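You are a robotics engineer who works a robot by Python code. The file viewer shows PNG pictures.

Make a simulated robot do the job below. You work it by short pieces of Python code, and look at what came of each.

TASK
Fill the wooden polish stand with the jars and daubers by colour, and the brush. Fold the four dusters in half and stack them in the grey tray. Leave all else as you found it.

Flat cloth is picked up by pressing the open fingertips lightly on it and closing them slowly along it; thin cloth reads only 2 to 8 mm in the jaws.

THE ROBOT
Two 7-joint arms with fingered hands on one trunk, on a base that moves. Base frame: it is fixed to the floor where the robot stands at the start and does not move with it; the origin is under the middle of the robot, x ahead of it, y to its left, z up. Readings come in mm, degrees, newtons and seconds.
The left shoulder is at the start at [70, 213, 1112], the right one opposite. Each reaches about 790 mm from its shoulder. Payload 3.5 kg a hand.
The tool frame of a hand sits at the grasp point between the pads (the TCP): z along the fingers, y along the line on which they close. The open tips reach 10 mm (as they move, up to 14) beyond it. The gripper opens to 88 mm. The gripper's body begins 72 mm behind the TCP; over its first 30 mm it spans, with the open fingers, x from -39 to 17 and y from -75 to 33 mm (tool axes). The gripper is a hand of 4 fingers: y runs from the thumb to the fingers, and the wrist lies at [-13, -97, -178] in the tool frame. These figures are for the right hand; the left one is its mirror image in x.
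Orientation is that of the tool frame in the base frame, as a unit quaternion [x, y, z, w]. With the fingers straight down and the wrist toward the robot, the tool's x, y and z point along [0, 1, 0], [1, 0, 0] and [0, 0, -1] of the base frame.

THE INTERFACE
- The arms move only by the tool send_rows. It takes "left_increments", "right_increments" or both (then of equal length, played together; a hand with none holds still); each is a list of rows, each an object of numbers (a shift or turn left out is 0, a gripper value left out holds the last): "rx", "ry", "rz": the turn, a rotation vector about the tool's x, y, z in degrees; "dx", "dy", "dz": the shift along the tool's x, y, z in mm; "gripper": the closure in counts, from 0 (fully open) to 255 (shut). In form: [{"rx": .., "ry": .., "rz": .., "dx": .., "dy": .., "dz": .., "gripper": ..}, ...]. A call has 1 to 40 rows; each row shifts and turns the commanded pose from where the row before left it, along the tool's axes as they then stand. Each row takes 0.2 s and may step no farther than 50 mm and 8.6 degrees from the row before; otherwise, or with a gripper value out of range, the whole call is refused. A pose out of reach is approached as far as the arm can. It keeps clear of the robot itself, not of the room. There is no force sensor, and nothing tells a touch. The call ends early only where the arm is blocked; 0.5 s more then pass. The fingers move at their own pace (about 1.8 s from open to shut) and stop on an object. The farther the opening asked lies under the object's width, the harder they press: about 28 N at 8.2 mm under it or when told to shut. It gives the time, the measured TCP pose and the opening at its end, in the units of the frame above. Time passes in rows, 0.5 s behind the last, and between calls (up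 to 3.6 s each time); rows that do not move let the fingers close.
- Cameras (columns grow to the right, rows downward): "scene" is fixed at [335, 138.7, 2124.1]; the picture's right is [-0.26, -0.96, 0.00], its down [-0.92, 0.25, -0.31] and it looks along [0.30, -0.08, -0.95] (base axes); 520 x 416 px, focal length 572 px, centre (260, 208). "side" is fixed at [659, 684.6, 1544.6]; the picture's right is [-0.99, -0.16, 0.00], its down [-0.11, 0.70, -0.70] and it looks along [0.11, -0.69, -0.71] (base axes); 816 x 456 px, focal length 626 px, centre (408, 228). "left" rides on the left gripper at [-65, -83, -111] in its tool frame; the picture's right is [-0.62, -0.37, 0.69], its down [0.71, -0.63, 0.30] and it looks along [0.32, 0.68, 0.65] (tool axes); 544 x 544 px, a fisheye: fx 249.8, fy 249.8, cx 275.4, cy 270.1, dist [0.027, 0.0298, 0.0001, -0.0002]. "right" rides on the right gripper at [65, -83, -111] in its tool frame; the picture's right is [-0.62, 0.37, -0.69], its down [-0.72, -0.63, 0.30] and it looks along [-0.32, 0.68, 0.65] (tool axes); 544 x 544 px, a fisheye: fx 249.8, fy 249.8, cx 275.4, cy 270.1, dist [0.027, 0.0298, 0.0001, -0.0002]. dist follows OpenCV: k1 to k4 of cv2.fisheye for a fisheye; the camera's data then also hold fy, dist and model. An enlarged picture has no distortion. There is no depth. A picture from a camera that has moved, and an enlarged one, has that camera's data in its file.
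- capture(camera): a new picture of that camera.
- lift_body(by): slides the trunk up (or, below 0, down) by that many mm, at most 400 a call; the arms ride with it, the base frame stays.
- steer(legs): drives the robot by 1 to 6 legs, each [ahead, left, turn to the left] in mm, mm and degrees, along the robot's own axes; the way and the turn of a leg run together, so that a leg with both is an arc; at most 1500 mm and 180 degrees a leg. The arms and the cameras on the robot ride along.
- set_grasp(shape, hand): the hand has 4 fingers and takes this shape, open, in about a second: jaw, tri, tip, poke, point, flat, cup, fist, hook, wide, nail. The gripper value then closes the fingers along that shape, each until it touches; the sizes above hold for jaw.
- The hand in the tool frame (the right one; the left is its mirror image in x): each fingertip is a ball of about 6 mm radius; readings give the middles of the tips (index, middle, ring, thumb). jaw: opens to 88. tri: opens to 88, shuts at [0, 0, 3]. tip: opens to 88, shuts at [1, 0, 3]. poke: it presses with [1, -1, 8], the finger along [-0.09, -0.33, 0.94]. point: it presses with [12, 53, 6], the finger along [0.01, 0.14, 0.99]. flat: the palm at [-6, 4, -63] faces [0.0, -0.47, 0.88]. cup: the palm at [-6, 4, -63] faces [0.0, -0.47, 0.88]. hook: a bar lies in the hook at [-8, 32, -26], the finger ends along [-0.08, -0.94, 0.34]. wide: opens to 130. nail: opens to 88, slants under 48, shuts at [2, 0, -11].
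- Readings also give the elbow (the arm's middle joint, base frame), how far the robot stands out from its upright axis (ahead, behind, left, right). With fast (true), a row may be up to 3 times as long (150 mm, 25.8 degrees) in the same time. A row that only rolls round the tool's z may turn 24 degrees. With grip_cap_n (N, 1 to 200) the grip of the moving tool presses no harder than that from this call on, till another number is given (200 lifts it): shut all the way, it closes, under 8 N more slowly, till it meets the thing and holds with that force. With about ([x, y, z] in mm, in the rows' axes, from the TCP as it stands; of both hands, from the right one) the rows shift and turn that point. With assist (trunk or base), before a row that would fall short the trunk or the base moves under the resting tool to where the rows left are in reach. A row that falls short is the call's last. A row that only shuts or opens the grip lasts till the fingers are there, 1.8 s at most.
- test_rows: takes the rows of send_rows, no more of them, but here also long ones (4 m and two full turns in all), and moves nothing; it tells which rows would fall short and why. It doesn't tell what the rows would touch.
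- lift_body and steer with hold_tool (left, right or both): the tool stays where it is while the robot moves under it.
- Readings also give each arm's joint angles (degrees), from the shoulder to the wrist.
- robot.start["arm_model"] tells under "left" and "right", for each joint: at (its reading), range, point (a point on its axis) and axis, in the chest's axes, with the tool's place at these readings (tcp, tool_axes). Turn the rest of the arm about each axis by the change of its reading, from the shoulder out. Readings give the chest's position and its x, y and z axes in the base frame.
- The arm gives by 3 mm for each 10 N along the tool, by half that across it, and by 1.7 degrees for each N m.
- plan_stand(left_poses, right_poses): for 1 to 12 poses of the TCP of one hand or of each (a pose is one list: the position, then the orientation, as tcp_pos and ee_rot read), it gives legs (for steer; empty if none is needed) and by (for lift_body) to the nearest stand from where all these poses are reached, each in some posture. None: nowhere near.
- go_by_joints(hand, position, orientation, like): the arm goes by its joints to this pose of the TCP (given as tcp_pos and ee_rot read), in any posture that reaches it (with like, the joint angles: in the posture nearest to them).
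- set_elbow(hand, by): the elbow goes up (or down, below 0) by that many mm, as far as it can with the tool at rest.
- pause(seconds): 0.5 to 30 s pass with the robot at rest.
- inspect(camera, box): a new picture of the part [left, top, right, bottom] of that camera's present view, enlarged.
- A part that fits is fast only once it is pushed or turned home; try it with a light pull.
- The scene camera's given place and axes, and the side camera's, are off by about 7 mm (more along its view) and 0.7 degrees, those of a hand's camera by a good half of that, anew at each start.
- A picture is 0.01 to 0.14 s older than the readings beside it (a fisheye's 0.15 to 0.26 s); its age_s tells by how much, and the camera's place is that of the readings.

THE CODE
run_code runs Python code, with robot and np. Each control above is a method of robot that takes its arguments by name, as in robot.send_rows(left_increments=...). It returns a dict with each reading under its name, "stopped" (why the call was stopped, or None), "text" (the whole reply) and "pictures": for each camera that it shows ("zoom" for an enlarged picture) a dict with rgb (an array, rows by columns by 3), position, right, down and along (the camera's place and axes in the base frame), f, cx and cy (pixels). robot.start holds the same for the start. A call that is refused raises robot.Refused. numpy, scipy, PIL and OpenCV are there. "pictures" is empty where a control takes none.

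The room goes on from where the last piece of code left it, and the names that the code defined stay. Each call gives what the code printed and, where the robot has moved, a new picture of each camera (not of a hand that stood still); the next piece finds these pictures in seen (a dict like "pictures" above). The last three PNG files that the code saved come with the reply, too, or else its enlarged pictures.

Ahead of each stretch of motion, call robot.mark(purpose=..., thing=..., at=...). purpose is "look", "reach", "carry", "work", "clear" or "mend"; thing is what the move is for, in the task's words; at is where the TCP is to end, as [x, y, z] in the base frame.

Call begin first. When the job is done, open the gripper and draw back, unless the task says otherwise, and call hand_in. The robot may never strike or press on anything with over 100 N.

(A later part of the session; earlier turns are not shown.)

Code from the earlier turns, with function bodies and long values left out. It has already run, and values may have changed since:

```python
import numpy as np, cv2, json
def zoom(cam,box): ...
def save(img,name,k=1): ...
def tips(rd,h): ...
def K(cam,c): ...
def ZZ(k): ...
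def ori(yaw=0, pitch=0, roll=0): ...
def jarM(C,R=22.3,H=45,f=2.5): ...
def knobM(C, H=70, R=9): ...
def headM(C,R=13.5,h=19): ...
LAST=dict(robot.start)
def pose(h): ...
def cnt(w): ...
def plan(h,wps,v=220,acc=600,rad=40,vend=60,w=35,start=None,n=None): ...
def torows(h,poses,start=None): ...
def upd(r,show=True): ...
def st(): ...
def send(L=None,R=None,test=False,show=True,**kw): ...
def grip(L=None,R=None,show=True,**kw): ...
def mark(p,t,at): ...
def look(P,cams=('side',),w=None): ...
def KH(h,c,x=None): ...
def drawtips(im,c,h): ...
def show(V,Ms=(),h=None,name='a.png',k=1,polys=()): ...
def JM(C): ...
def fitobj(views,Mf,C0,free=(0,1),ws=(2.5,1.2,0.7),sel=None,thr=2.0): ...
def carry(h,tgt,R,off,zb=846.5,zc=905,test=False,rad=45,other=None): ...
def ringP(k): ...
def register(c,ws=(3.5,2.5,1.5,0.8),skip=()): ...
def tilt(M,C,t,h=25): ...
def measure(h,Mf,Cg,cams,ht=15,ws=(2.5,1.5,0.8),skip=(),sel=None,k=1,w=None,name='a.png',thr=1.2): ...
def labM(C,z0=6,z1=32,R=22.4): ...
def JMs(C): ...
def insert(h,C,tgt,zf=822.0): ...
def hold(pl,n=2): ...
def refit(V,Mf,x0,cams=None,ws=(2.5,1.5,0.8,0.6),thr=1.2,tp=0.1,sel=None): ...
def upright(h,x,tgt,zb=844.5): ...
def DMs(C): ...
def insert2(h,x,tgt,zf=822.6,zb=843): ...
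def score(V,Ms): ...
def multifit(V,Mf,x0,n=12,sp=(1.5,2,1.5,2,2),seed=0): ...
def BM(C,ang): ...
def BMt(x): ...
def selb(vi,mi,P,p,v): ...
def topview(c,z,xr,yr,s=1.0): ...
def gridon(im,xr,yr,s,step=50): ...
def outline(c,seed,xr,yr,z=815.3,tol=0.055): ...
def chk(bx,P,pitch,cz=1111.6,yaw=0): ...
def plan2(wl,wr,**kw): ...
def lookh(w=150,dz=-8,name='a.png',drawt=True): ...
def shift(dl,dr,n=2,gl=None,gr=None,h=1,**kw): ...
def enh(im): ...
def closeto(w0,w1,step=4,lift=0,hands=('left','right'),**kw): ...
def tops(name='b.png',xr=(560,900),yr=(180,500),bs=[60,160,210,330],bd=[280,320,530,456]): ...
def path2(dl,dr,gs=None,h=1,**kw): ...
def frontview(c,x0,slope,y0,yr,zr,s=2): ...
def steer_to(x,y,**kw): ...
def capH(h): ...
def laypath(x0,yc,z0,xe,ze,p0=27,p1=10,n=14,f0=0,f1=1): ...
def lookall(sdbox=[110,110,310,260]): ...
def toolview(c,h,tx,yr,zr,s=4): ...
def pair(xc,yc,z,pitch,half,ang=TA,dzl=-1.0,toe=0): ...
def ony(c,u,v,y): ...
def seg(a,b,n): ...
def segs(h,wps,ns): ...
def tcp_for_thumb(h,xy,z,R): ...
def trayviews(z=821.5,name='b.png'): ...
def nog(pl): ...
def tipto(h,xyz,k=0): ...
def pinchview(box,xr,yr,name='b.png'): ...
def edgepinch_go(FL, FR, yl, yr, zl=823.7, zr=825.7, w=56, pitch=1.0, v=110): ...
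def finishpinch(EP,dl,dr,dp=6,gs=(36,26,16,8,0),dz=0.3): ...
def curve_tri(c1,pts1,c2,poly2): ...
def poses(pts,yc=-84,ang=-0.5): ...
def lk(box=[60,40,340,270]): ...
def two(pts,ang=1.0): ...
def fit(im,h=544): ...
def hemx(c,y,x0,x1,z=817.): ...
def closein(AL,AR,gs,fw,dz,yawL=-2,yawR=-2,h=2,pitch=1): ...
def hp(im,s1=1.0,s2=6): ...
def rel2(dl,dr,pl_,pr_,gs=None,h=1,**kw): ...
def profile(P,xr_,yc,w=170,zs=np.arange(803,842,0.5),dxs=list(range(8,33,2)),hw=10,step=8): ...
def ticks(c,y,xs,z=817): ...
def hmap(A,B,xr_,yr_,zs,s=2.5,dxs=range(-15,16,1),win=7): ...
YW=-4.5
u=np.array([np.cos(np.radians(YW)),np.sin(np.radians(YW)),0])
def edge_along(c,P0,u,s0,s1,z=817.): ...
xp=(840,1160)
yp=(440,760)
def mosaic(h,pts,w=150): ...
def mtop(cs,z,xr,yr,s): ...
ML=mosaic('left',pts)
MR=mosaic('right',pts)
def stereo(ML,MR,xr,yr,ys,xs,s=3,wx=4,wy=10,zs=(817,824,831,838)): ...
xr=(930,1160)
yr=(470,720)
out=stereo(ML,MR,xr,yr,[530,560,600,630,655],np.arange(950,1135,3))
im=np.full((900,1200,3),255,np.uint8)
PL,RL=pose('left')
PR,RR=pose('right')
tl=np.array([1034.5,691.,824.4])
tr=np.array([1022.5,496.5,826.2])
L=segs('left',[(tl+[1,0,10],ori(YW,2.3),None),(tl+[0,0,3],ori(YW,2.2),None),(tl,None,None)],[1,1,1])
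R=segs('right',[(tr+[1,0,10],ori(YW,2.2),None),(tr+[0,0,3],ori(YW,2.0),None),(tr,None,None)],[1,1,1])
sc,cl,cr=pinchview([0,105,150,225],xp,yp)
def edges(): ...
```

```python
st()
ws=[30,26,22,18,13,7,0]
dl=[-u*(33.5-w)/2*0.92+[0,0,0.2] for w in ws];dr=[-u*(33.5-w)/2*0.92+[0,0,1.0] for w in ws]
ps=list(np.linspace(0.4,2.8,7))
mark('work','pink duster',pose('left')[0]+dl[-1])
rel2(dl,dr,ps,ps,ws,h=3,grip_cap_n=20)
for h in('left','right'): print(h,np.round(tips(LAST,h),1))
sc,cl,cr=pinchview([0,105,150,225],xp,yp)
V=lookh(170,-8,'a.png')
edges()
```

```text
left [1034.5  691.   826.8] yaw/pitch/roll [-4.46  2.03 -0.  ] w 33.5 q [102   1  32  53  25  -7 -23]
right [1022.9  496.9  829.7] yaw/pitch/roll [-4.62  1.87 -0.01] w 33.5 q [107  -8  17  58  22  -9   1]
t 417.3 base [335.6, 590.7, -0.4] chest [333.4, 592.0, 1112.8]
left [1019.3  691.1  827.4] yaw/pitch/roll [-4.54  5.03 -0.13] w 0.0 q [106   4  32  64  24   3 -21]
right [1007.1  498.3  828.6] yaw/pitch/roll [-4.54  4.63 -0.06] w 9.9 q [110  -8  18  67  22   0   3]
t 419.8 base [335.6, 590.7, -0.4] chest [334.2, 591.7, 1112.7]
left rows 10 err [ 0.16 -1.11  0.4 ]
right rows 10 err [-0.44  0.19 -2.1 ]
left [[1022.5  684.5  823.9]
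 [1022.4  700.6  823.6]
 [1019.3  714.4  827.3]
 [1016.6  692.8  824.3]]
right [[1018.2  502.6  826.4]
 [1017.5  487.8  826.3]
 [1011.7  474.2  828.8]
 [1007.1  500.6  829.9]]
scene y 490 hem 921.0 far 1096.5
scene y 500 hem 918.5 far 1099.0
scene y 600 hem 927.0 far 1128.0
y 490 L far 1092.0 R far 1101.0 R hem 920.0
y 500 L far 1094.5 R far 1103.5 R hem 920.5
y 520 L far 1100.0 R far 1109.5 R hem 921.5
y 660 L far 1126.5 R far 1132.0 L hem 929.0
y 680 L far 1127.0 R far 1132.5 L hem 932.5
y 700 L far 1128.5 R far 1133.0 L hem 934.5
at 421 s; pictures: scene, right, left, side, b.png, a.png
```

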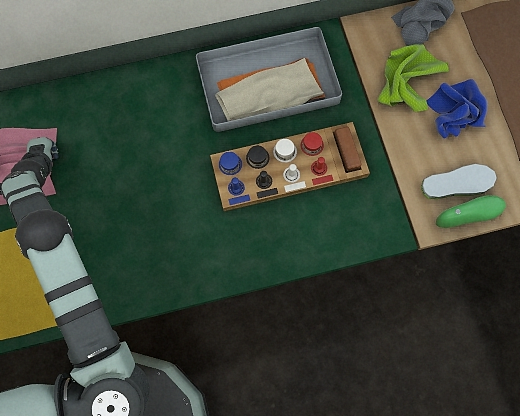

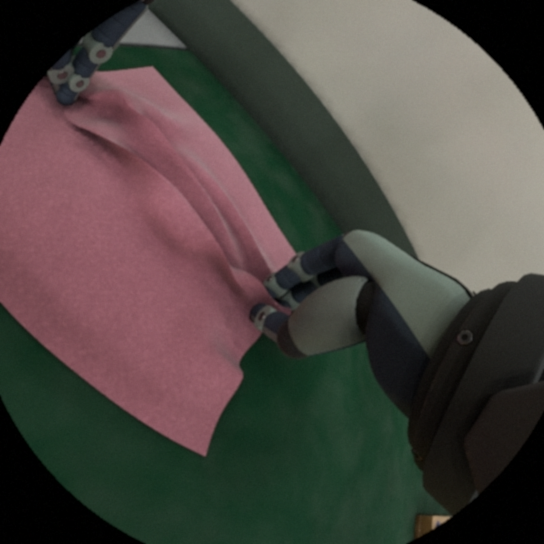

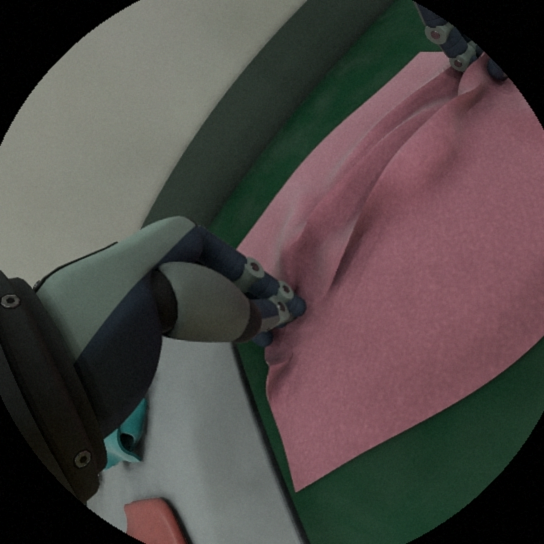

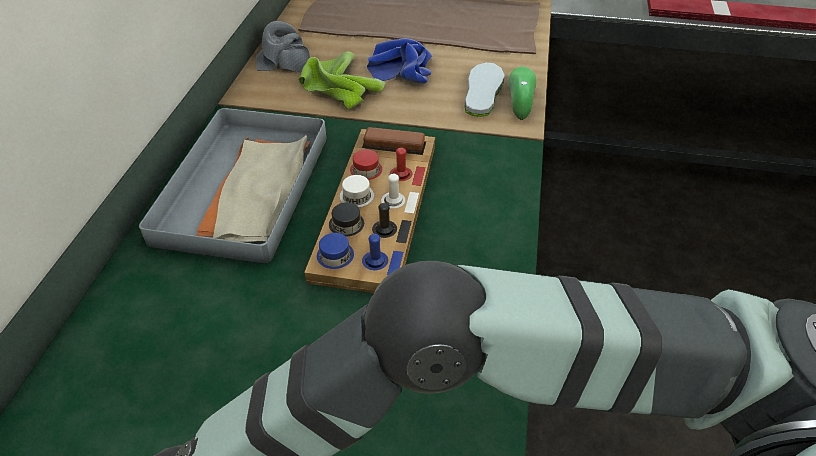

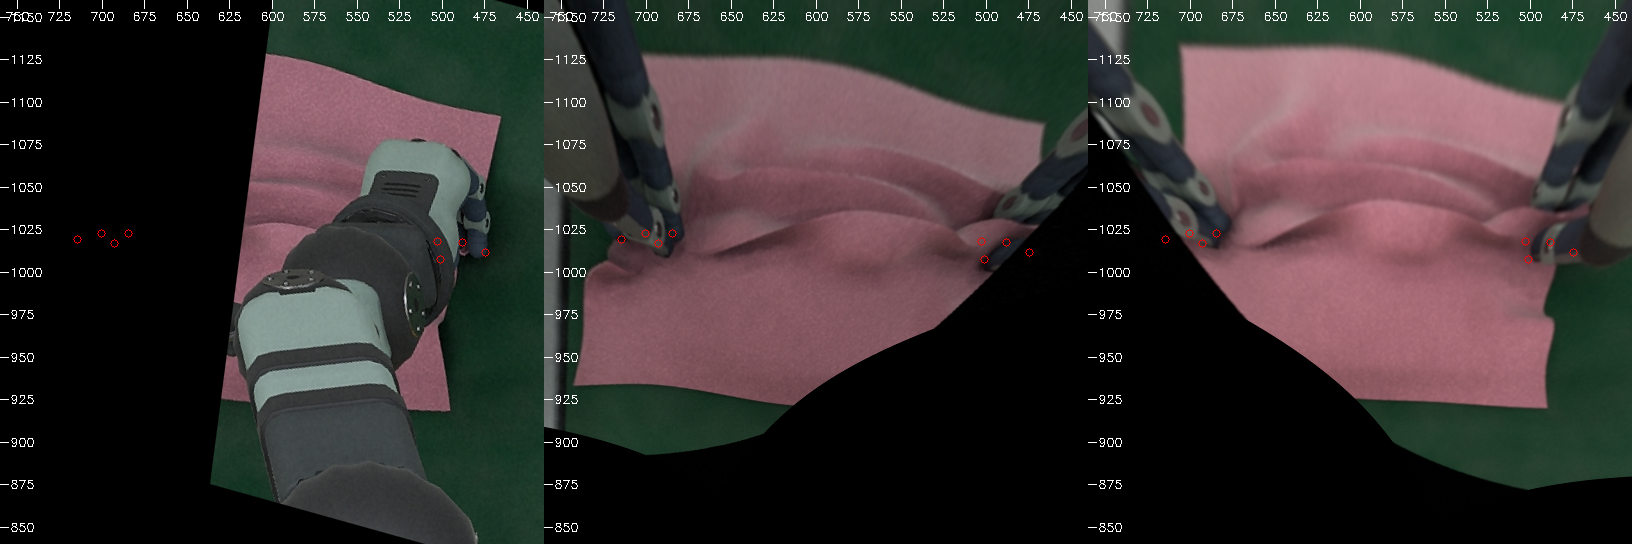

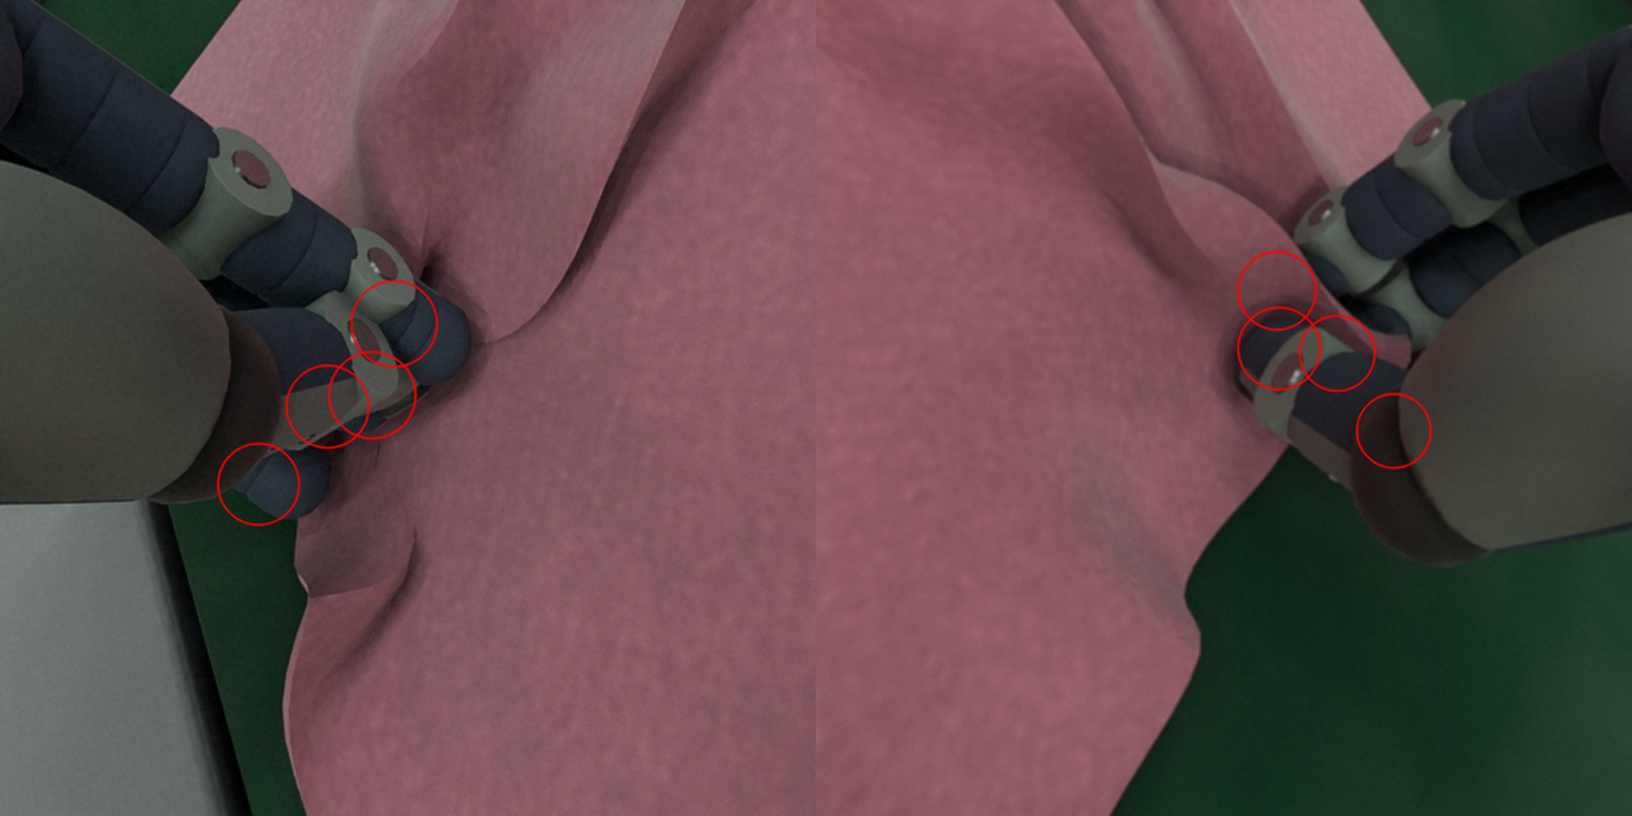

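```python
PL=pose('left')[0];PR=pose('right')[0]
a=look(PL+[8,-8,0],('right',),w={'right':110})['right'];b=look(PL+[0,0,0],('left',),w={'left':100})['left']
c=look(PR+[5,5,0],('left',),w={'left':110})['left'];d=look(PR+[0,0,0],('right',),w={'right':100})['right']
def br(x): return np.clip(255*(x['rgb']/255.)**0.7,0,255).astype(np.uint8)
save(np.vstack([np.hstack([br(a),br(b)]),np.hstack([br(c),br(d)])]),'a.png',1.4)
print(LAST['left_fingertips'],LAST['right_fingertips'])
```

```text
[[-6.3, 3.4, 3.8], [9.7, 2.0, 4.0], [23.2, -1.8, -0.1], [1.5, -3.1, 2.8]] [[5.2, 10.5, 3.1], [-9.6, 11.0, 3.2], [-23.7, 6.5, 0.4], [2.3, -0.1, -1.3]]
at 421 s; pictures: a.png
```

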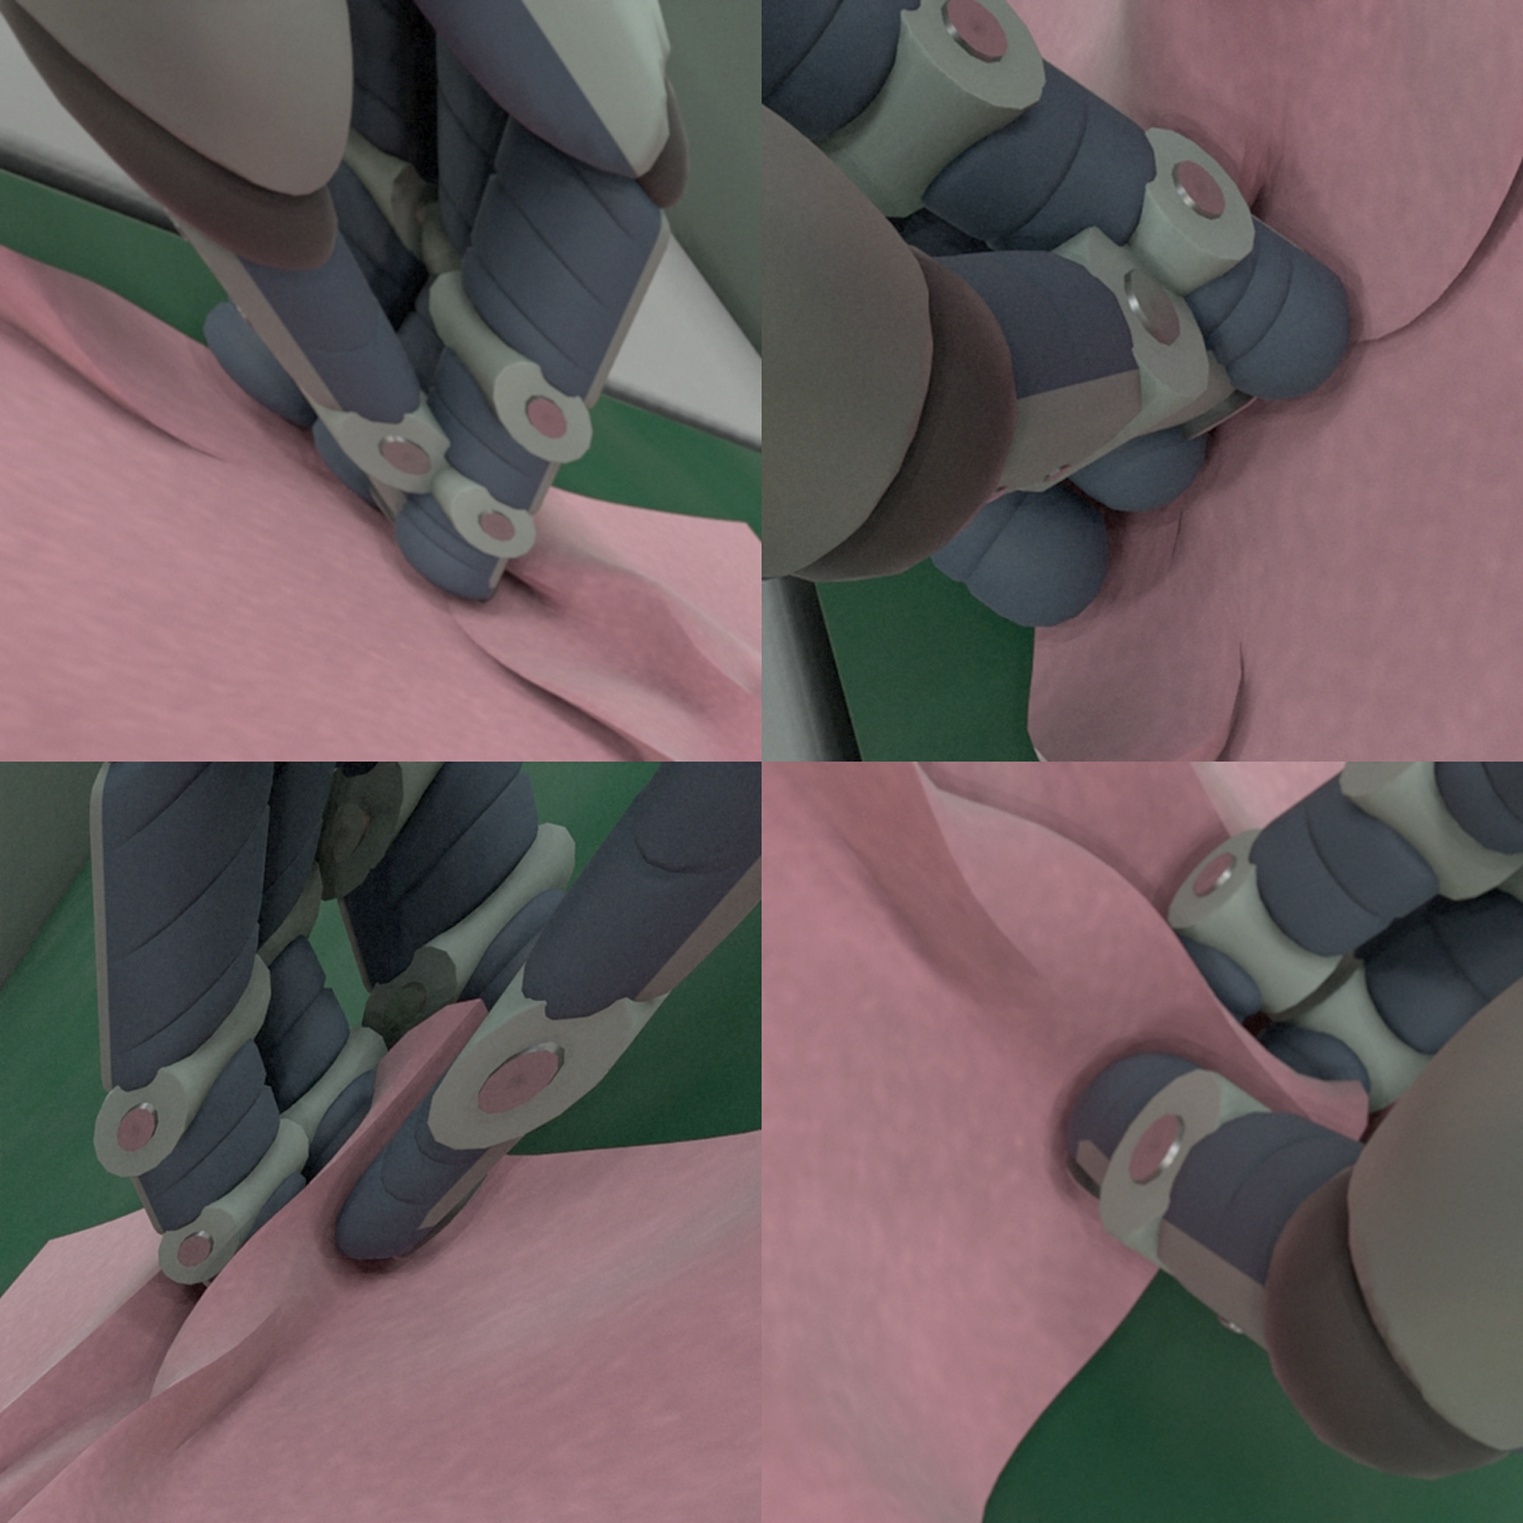

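```python
PL,RL=pose('left')
tl=np.array([1027,690.5,845.])
mark('mend','pink duster',tl)
L=segs('left',[(PL+[1,0,8],None,10),(PL+[4,0,16],ori(YW,4),24),(tl+[0,0,2.5],ori(YW,2.5),40)],[1,1,2])
send(hold(L,2),None)
for h in('left','right'): print(h,np.round(tips(LAST,h),1))
sc,cl,cr=pinchview([0,105,150,225],xp,yp)
PL=pose('left')[0]
a=look(PL+[8,-8,-18],('right',),w={'right':150})['right'];b=look(PL+[0,-5,-20],('left',),w={'left':170})['left']
save(np.hstack([br(a),br(b)]),'a.png',1.5)
edges()
```

```text
left [1026.2  691.8  844.4] yaw/pitch/roll [-4.62  2.1   0.25] w 36.4 q [107   3  32  59  26  -5 -22]
right [1007.2  498.8  828.7] yaw/pitch/roll [-4.54  4.63 -0.06] w 9.9 q [111  -8  18  67  22   0   3]
t 422.6 base [335.6, 590.7, -0.4] chest [334.7, 592.0, 1112.7]
left rows 6 err [-0.8  1.3 -3.1]
left [[1050.8  684.2  842.2]
 [1052.8  699.3  842.4]
 [1053.5  713.   845.3]
 [1000.1  693.4  841.9]]
right [[1018.7  502.3  826.4]
 [1017.1  488.2  826.6]
 [1011.8  474.7  828.9]
 [1007.2  501.1  830. ]]
scene y 490 hem 896.0 far 1096.5
scene y 500 hem 918.5 far 1099.0
scene y 600 hem 927.5 far 1128.0
y 490 L far 1093.5 R far 1101.5 R hem 920.0
y 500 L far 1096.0 R far 1103.5 R hem 920.5
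y 520 L far 1102.0 R far 1109.5 R hem 921.5
y 660 L far 1128.0 R far 1132.5 L hem 929.5
y 680 L far 1128.5 R far 1132.5 L hem 933.0
y 700 L far 1096.5 R far 1133.5 L hem 934.5
at 423 s; pictures: scene, left, side, b.png, a.png
```

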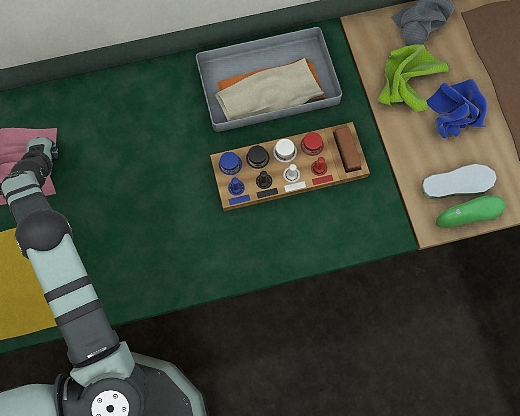

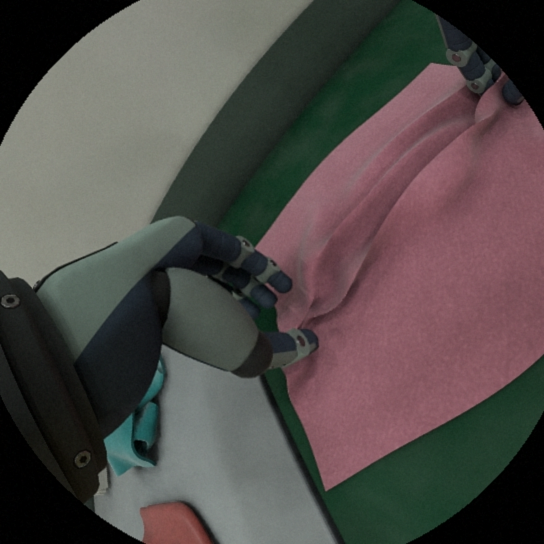

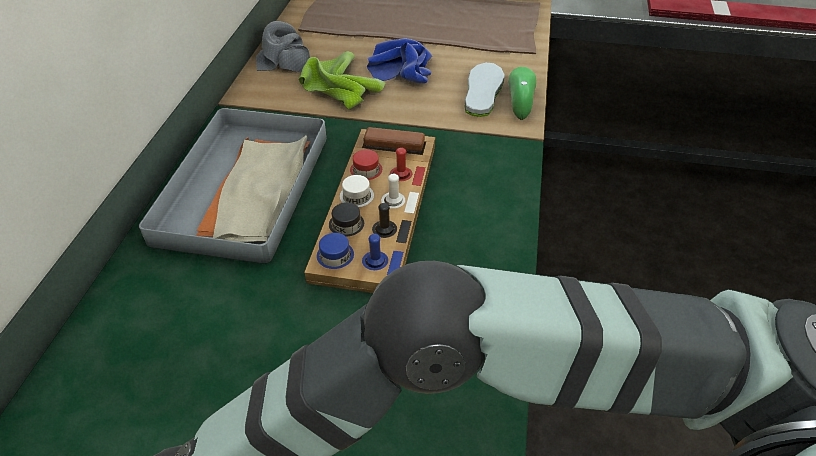

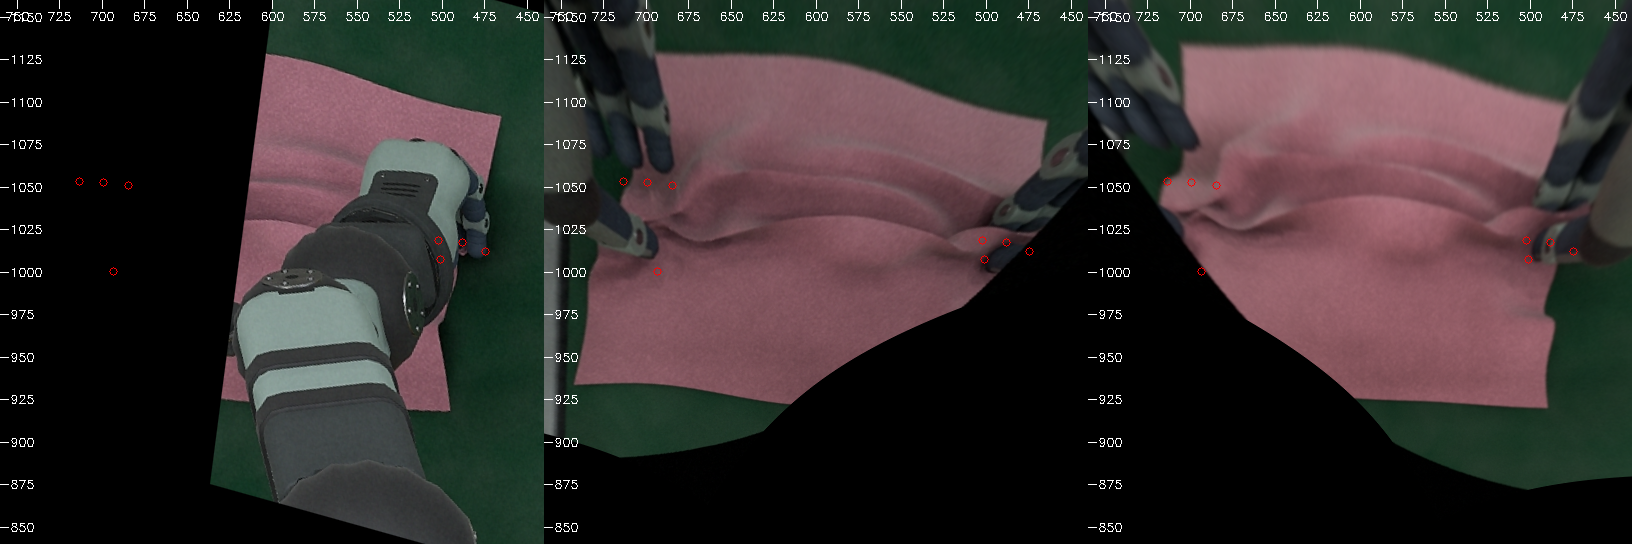

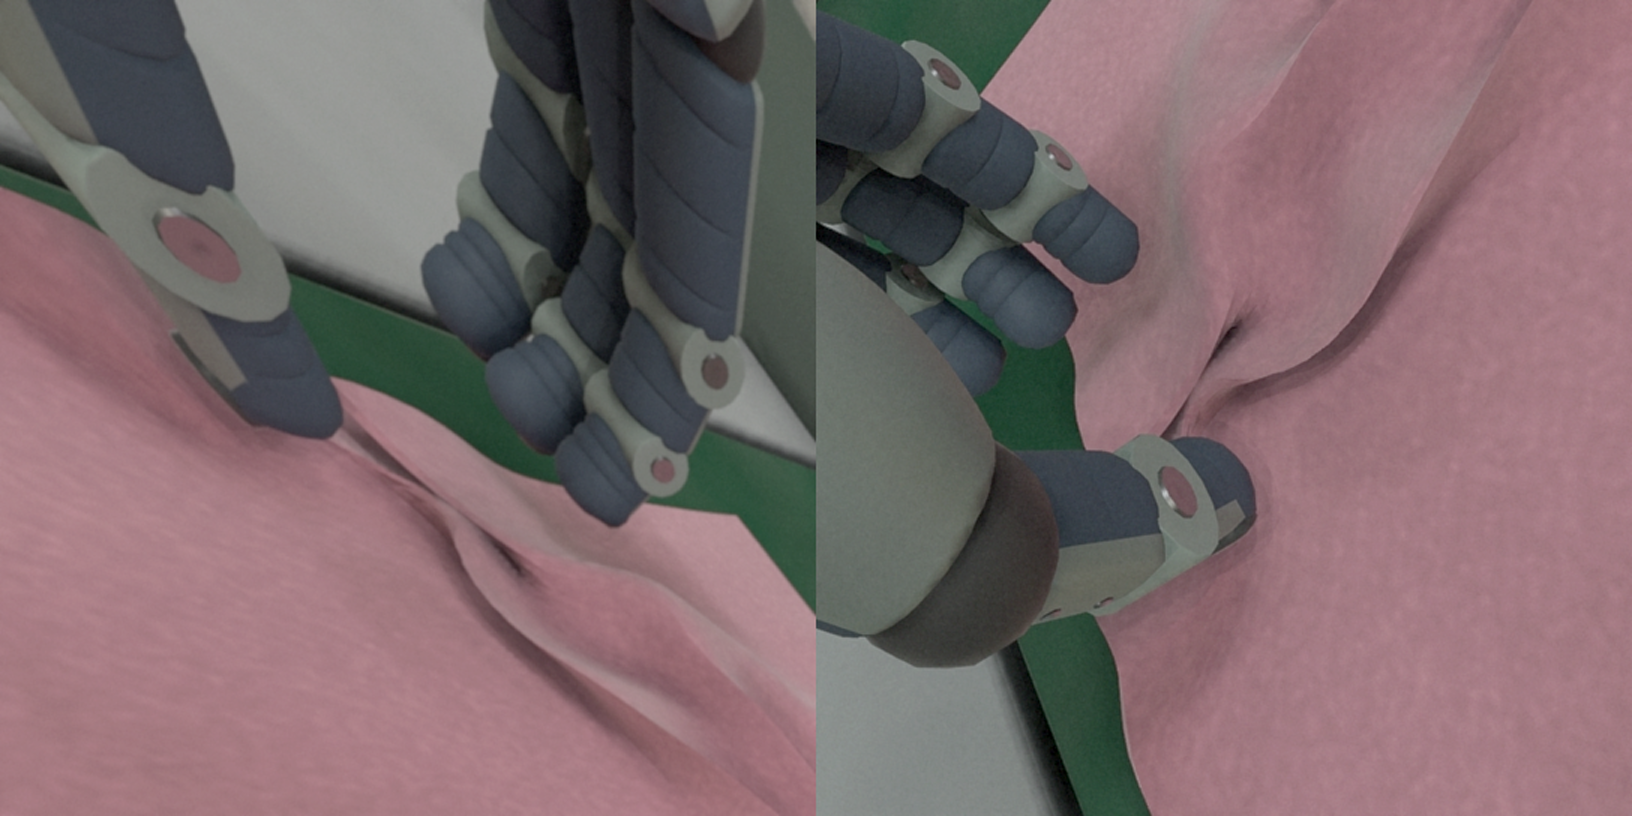

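```python
tl=np.array([1026.5,686,824.6])
mark('mend','pink duster',tl)
L=segs('left',[(tl+[0,1,10],ori(YW,2.5),35),(tl+[0,0,3],ori(YW,2.5),35),(tl,None,35),(tl,None,35),(tl+u*1+[0,0,0],ori(YW,2.8),31),(tl+u*2,ori(YW,3.1),27),(tl+u*3,ori(YW,3.4),23),(tl+u*4,ori(YW,3.7),19)],[1]*8)
send(hold(L,3),None)
for h in('left','right'): print(h,np.round(tips(LAST,h),1))
sc,cl,cr=pinchview([0,105,150,225],xp,yp)
PL=pose('left')[0]
a=look(PL+[4,-6,0],('right',),w={'right':120})['right'];b=look(PL+[0,-3,-3],('left',),w={'left':130})['left']
save(np.hstack([br(a),br(b)]),'a.png',1.5)
def edges():
    for y in (505,600):
        print('scene y',y,'hem',hemx(sc,y,900,945),'far',hemx(sc,y,1075,1160))
    for y in (490,500,520): print('y',y,'L far',hemx(cl,y,1075,1160),'R far',hemx(cr,y,1085,1160),'R hem',hemx(cr,y,905,950))
    for y in (660,675,690): print('y',y,'L far',hemx(cl,y,1095,1160),'R far',hemx(cr,y,1095,1160),'L hem',hemx(cl,y,918,970))
edges()
```

```text
left [1030.7  685.4  825.4] yaw/pitch/roll [-4.54  3.74 -0.18] w 11.2 q [104   2  32  57  24  -2 -21]
right [1007.   498.7  828.7] yaw/pitch/roll [-4.54  4.63 -0.06] w 9.6 q [111  -8  18  67  22   0   3]
t 425.2 base [335.6, 590.7, -0.4] chest [334.4, 591.9, 1112.7]
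left rows 11 err [ 0.21 -0.29  0.8 ]
left [[1040.4  679.2  822.5]
 [1043.4  693.7  823.6]
 [1040.9  707.9  826.6]
 [1025.3  684.4  823.9]]
right [[1018.5  502.2  826.4]
 [1016.9  488.1  826.6]
 [1011.6  474.6  828.9]
 [1007.   501.   830. ]]
scene y 505 hem 918.0 far 1099.5
scene y 600 hem 927.5 far 1126.5
y 490 L far 1093.5 R far 1101.0 R hem 948.0
y 500 L far 1096.0 R far 1103.0 R hem 920.0
y 520 L far 1102.0 R far 1109.0 R hem 921.5
y 660 L far 1126.0 R far 1129.5 L hem 933.5
y 675 L far 1124.0 R far 1127.5 L hem 936.5
y 690 L far 1120.5 R far 1127.5 L hem 938.5
at 425 s; pictures: scene, left, side, b.png, a.png
```

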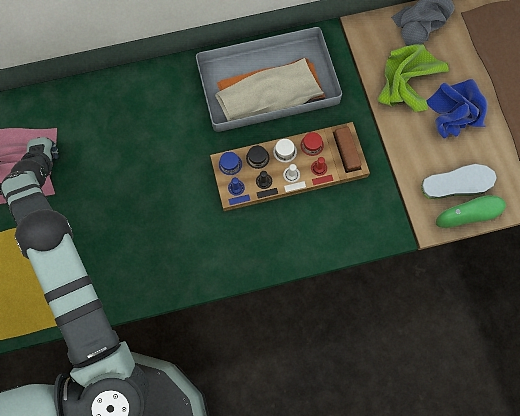

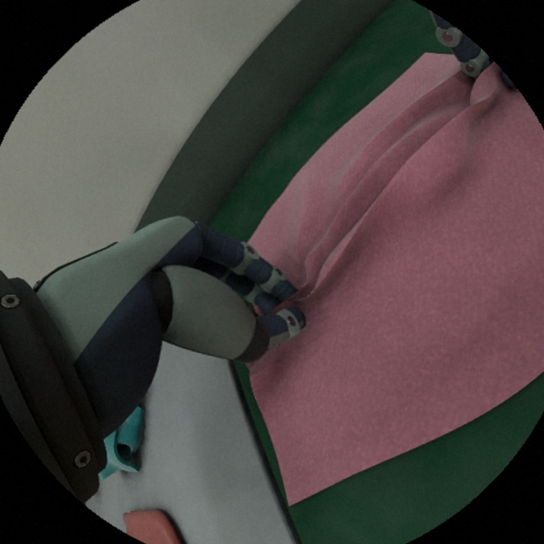

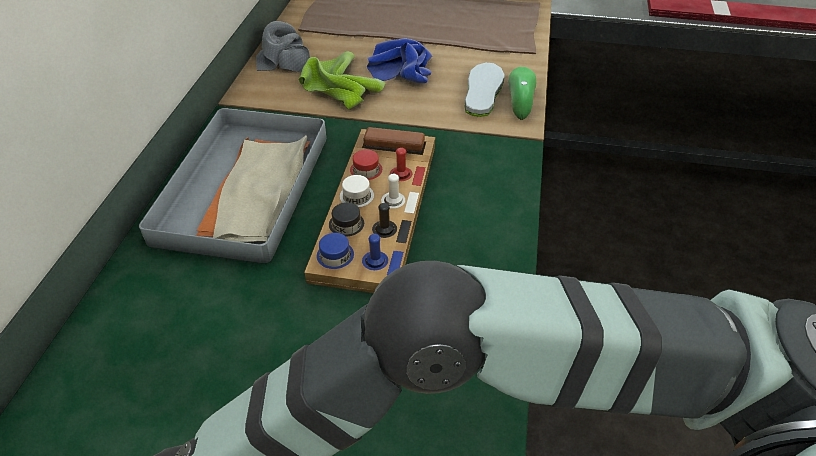

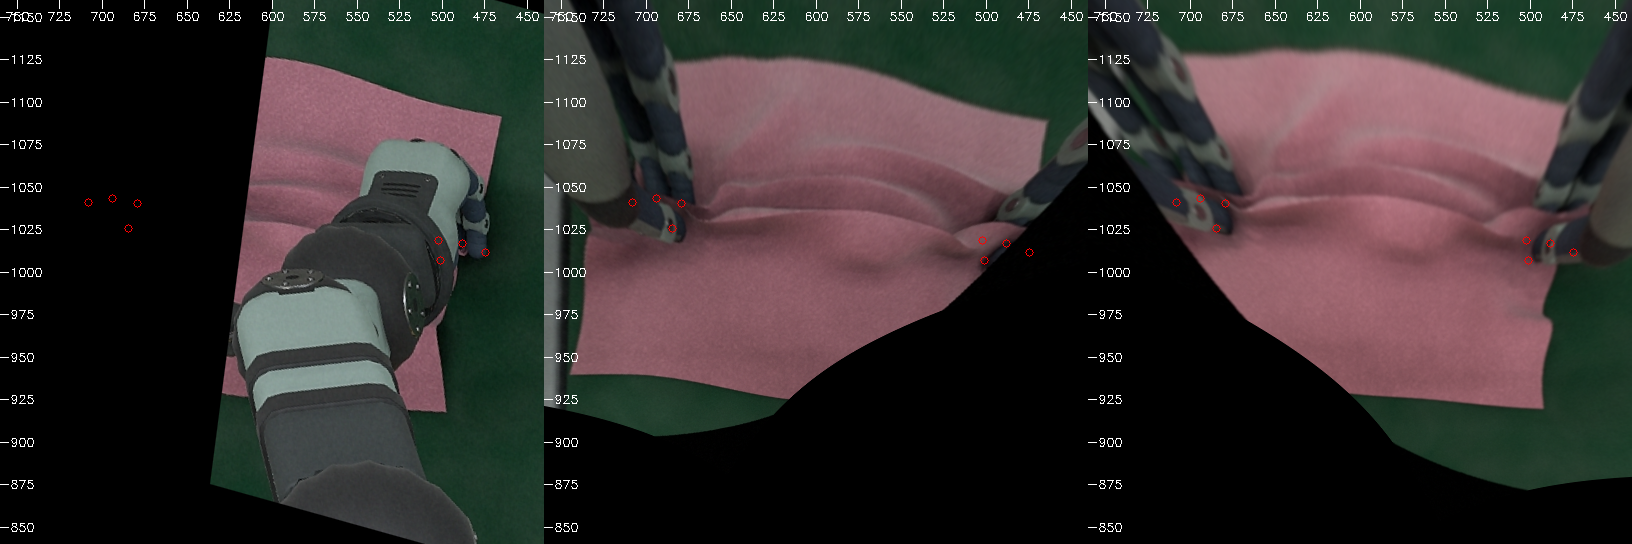

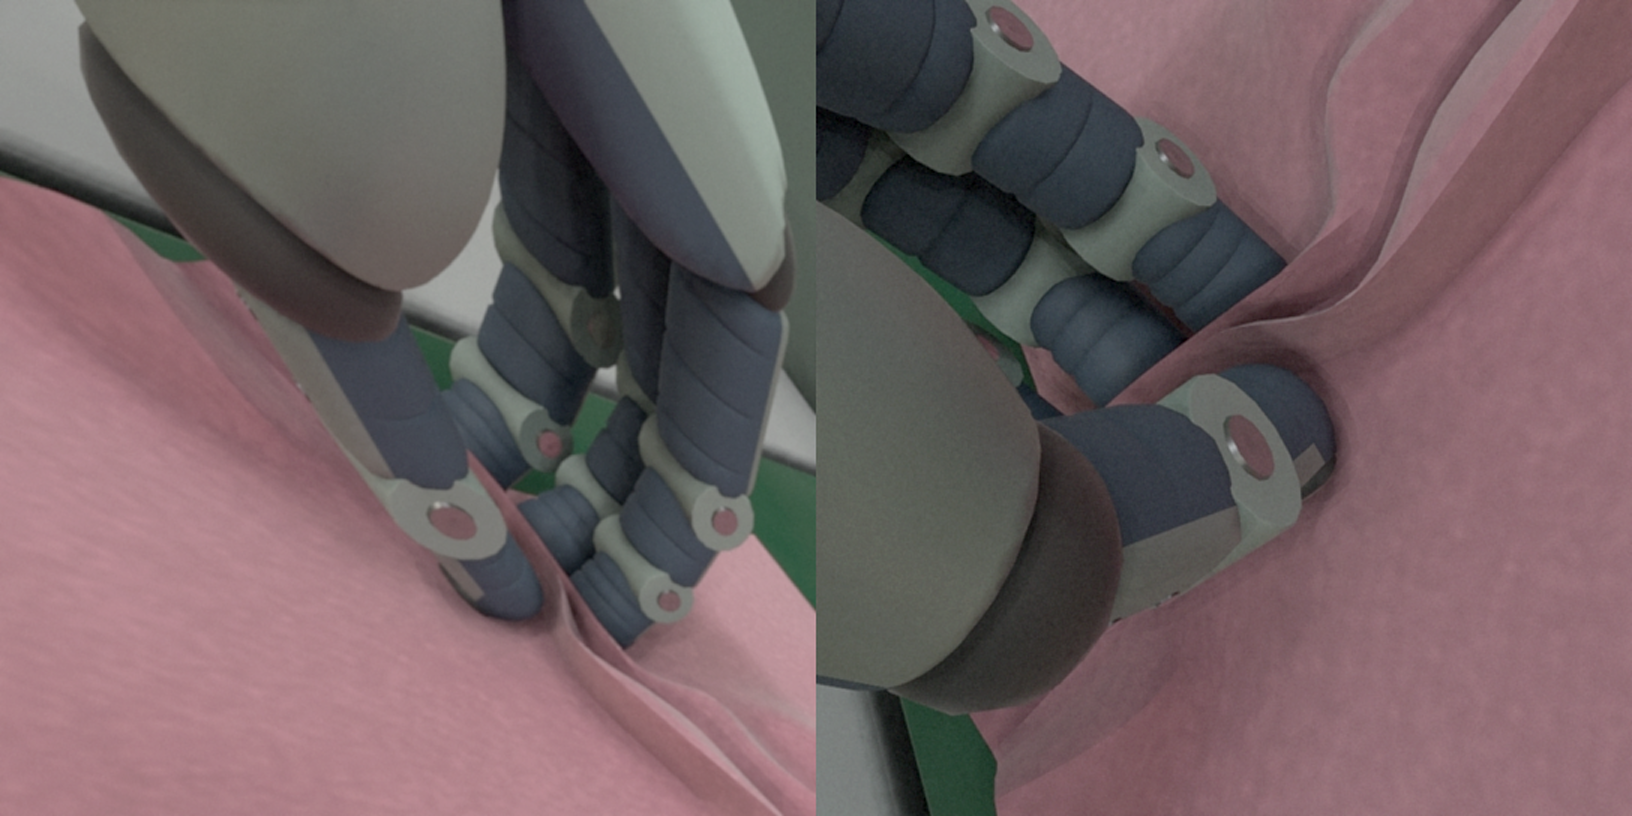

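```python
PL,RL=pose('left')
mark('work','pink duster',PL)
L=segs('left',[(PL+[-0.5,0,0.3],None,10),(PL+[-1,0,0.8],None,0)],[1,1])
send(hold(L,2),None,grip_cap_n=20)
for h in('left','right'): print(h,np.round(tips(LAST,h),1))
PL=pose('left')[0]
a=look(PL+[4,-6,0],('right',),w={'right':120})['right'];b=look(PL+[0,-3,-3],('left',),w={'left':130})['left']
save(np.hstack([br(a),br(b)]),'a.png',1.5)
sc,cl,cr=pinchview([0,105,150,225],xp,yp);edges()
```

```text
left [1029.6  685.7  825.6] yaw/pitch/roll [-4.54  3.74 -0.18] w 5.5 q [104   2  32  58  24  -2 -21]
right [1007.   498.7  828.7] yaw/pitch/roll [-4.54  4.63 -0.06] w 9.6 q [111  -8  18  67  22   0   3]
t 426.3 base [335.6, 590.7, -0.4] chest [334.4, 591.9, 1112.7]
left rows 4 err [-0.1  0.3 -0.6]
left [[1037.1  679.8  823.2]
 [1038.3  694.1  823.3]
 [1037.6  709.5  825.1]
 [1026.1  685.5  825. ]]
right [[1018.5  502.2  826.4]
 [1016.9  488.1  826.6]
 [1011.6  474.6  828.9]
 [1007.   501.   830. ]]
scene y 505 hem 918.0 far 1099.5
scene y 600 hem 927.5 far 1126.0
y 490 L far 1092.5 R far 1101.0 R hem 948.0
y 500 L far 1095.0 R far 1103.5 R hem 920.0
y 520 L far 1100.5 R far 1109.0 R hem 921.5
y 660 L far 1122.5 R far 1127.0 L hem 932.5
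y 675 L far 1122.0 R far 1126.5 L hem 935.5
y 690 L far 1130.0 R far 1126.5 L hem 937.5
at 426 s; pictures: scene, left, side, a.png, b.png
```

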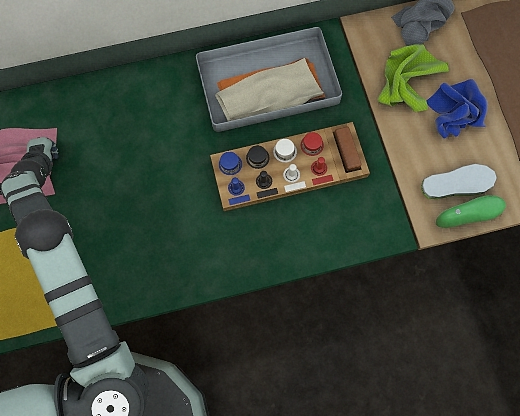

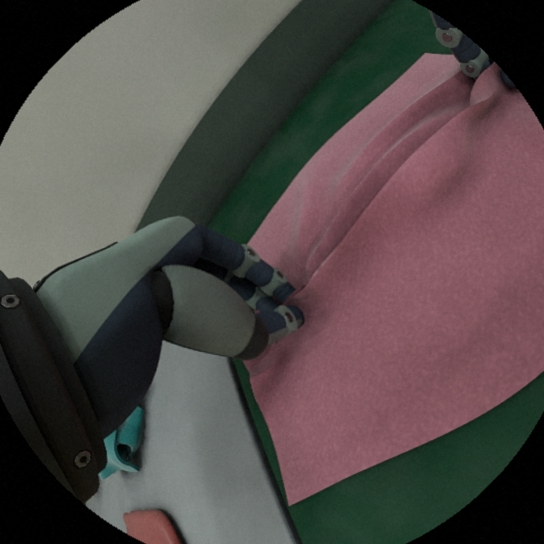

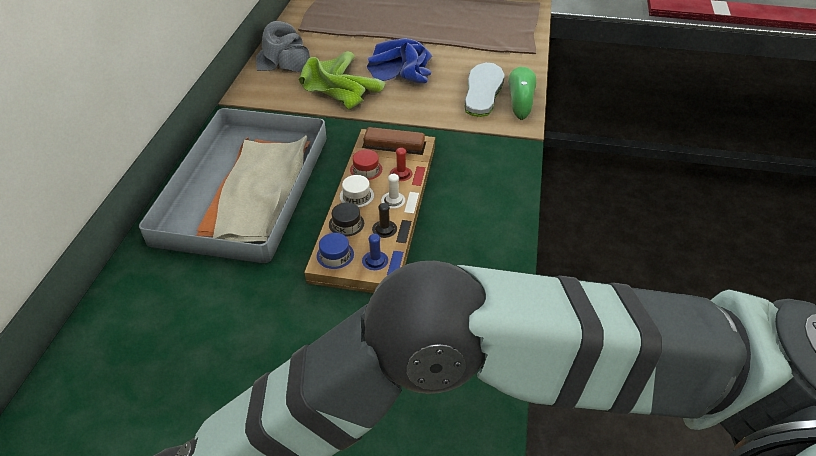

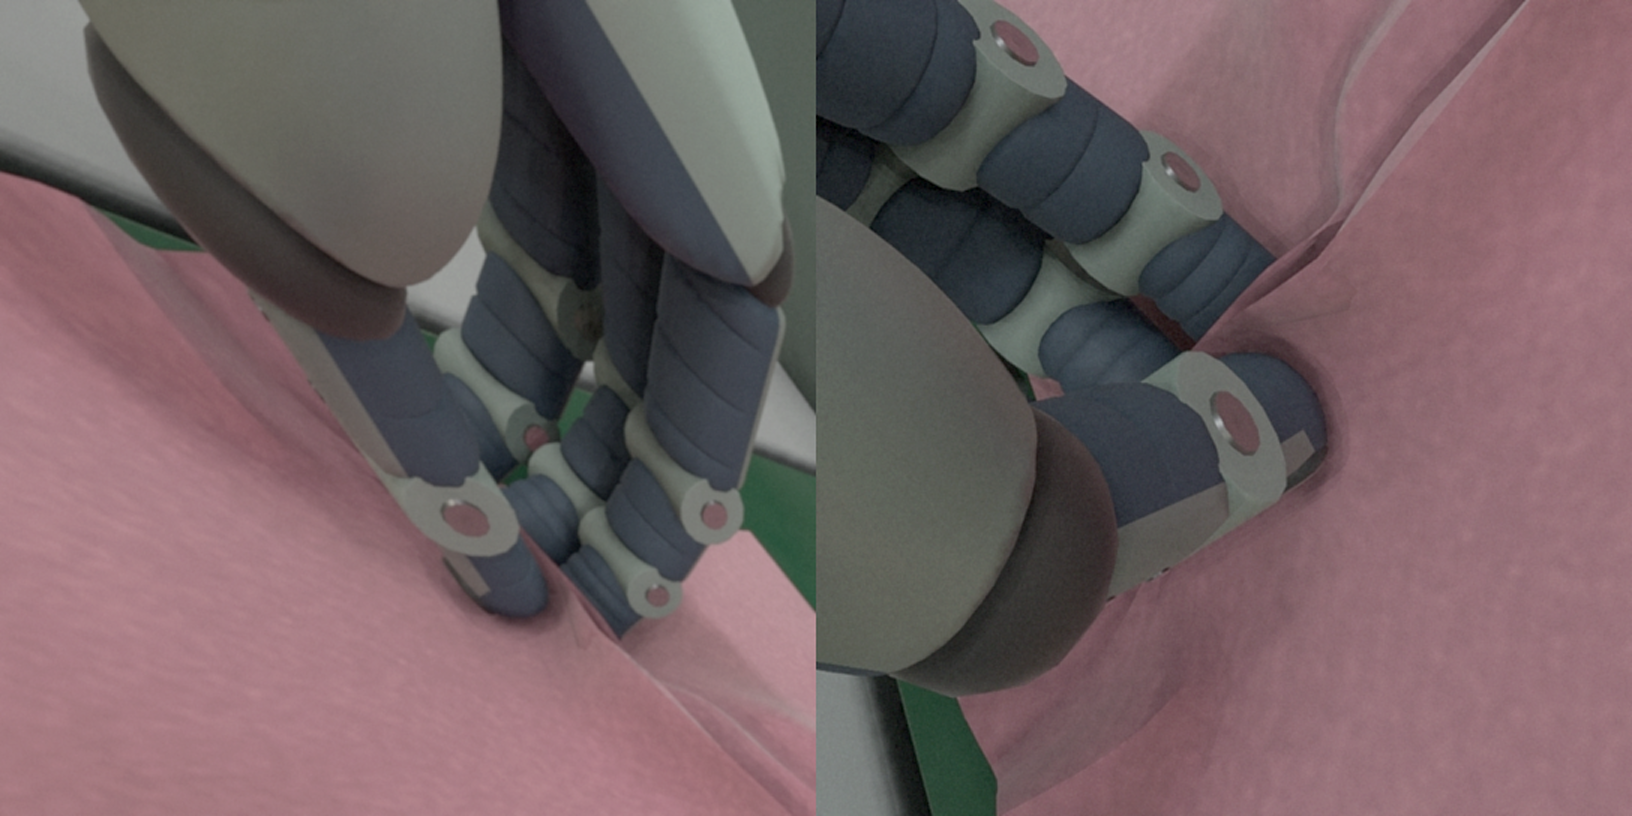

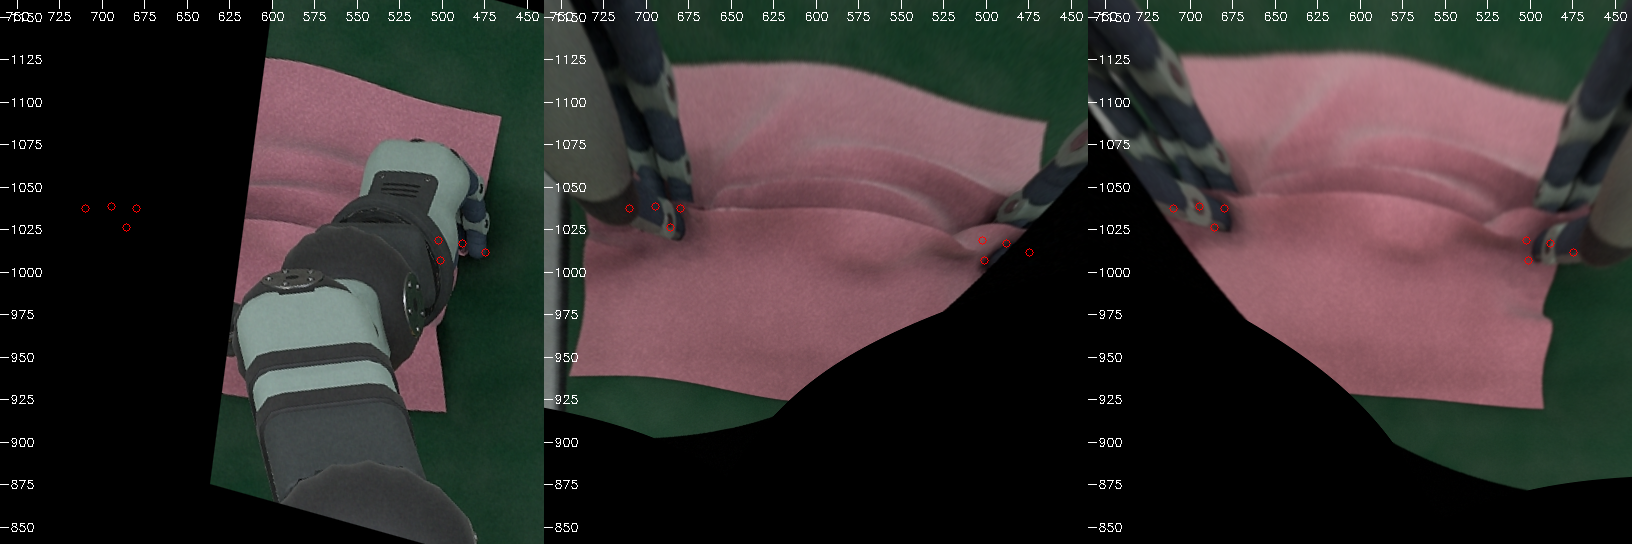

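```python
PL,RL=pose('left');PR,RR=pose('right');HALF=93
yc=592.
mark('carry','pink duster',[1120,yc+HALF,992])
L,R=two([(1036,1020,yc,915,917,9),(1120,1118,yc,992,994,27)],ang=1.0)
L[0]=(L[0][0],ori(-3,9),None);R[0]=(R[0][0],ori(-3,9),None)
L=[(PL+[0,0,35],None,None)]+L;R=[(PR+[1,0,35],None,None)]+R
l,r=plan2(L,R,v=120,acc=300,rad=40)
print(len(l));send(l,r,test=True)
send(hold(l,1),hold(r,1))
cl,cr=capH('left'),capH('right');save(np.hstack([cl['rgb'],cr['rgb']]),'c.png',1.5)
sc=K('scene',zoom('scene',[0,60,150,200]));save(sc,'a.png',1.5)
```

```text
12
every row is in reach
left fingertips at the last pose, as now bent (base frame): [[1129.0, 680.0, 992.0], [1128.0, 694.0, 993.0], [1125.0, 709.0, 993.0], [1117.0, 685.0, 989.0]]
right fingertips at the last pose, as now bent (base frame): [[1129.0, 503.0, 995.0], [1129.0, 488.0, 994.0], [1124.0, 474.0, 995.0], [1117.0, 500.0, 994.0]]
left [1120.9  684.1  990.9] yaw/pitch/roll [ 1.06 26.99  0.08] w 4.7 q [111  -2  33  46  26   6 -20]
right [1118.3  498.2  992.2] yaw/pitch/roll [ 0.85 26.99  0.3 ] w 5.5 q [114  -7  15  50  15   1  -4]
t 429.5 base [335.6, 590.7, -0.4] chest [335.3, 591.9, 1112.3]
left rows 13 err [ 0.9 -0.9 -1.1]
right rows 13 err [ 0.3 -0.8 -1.8]
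at 431 s; pictures: scene, right, left, side, c.png, a.png
```

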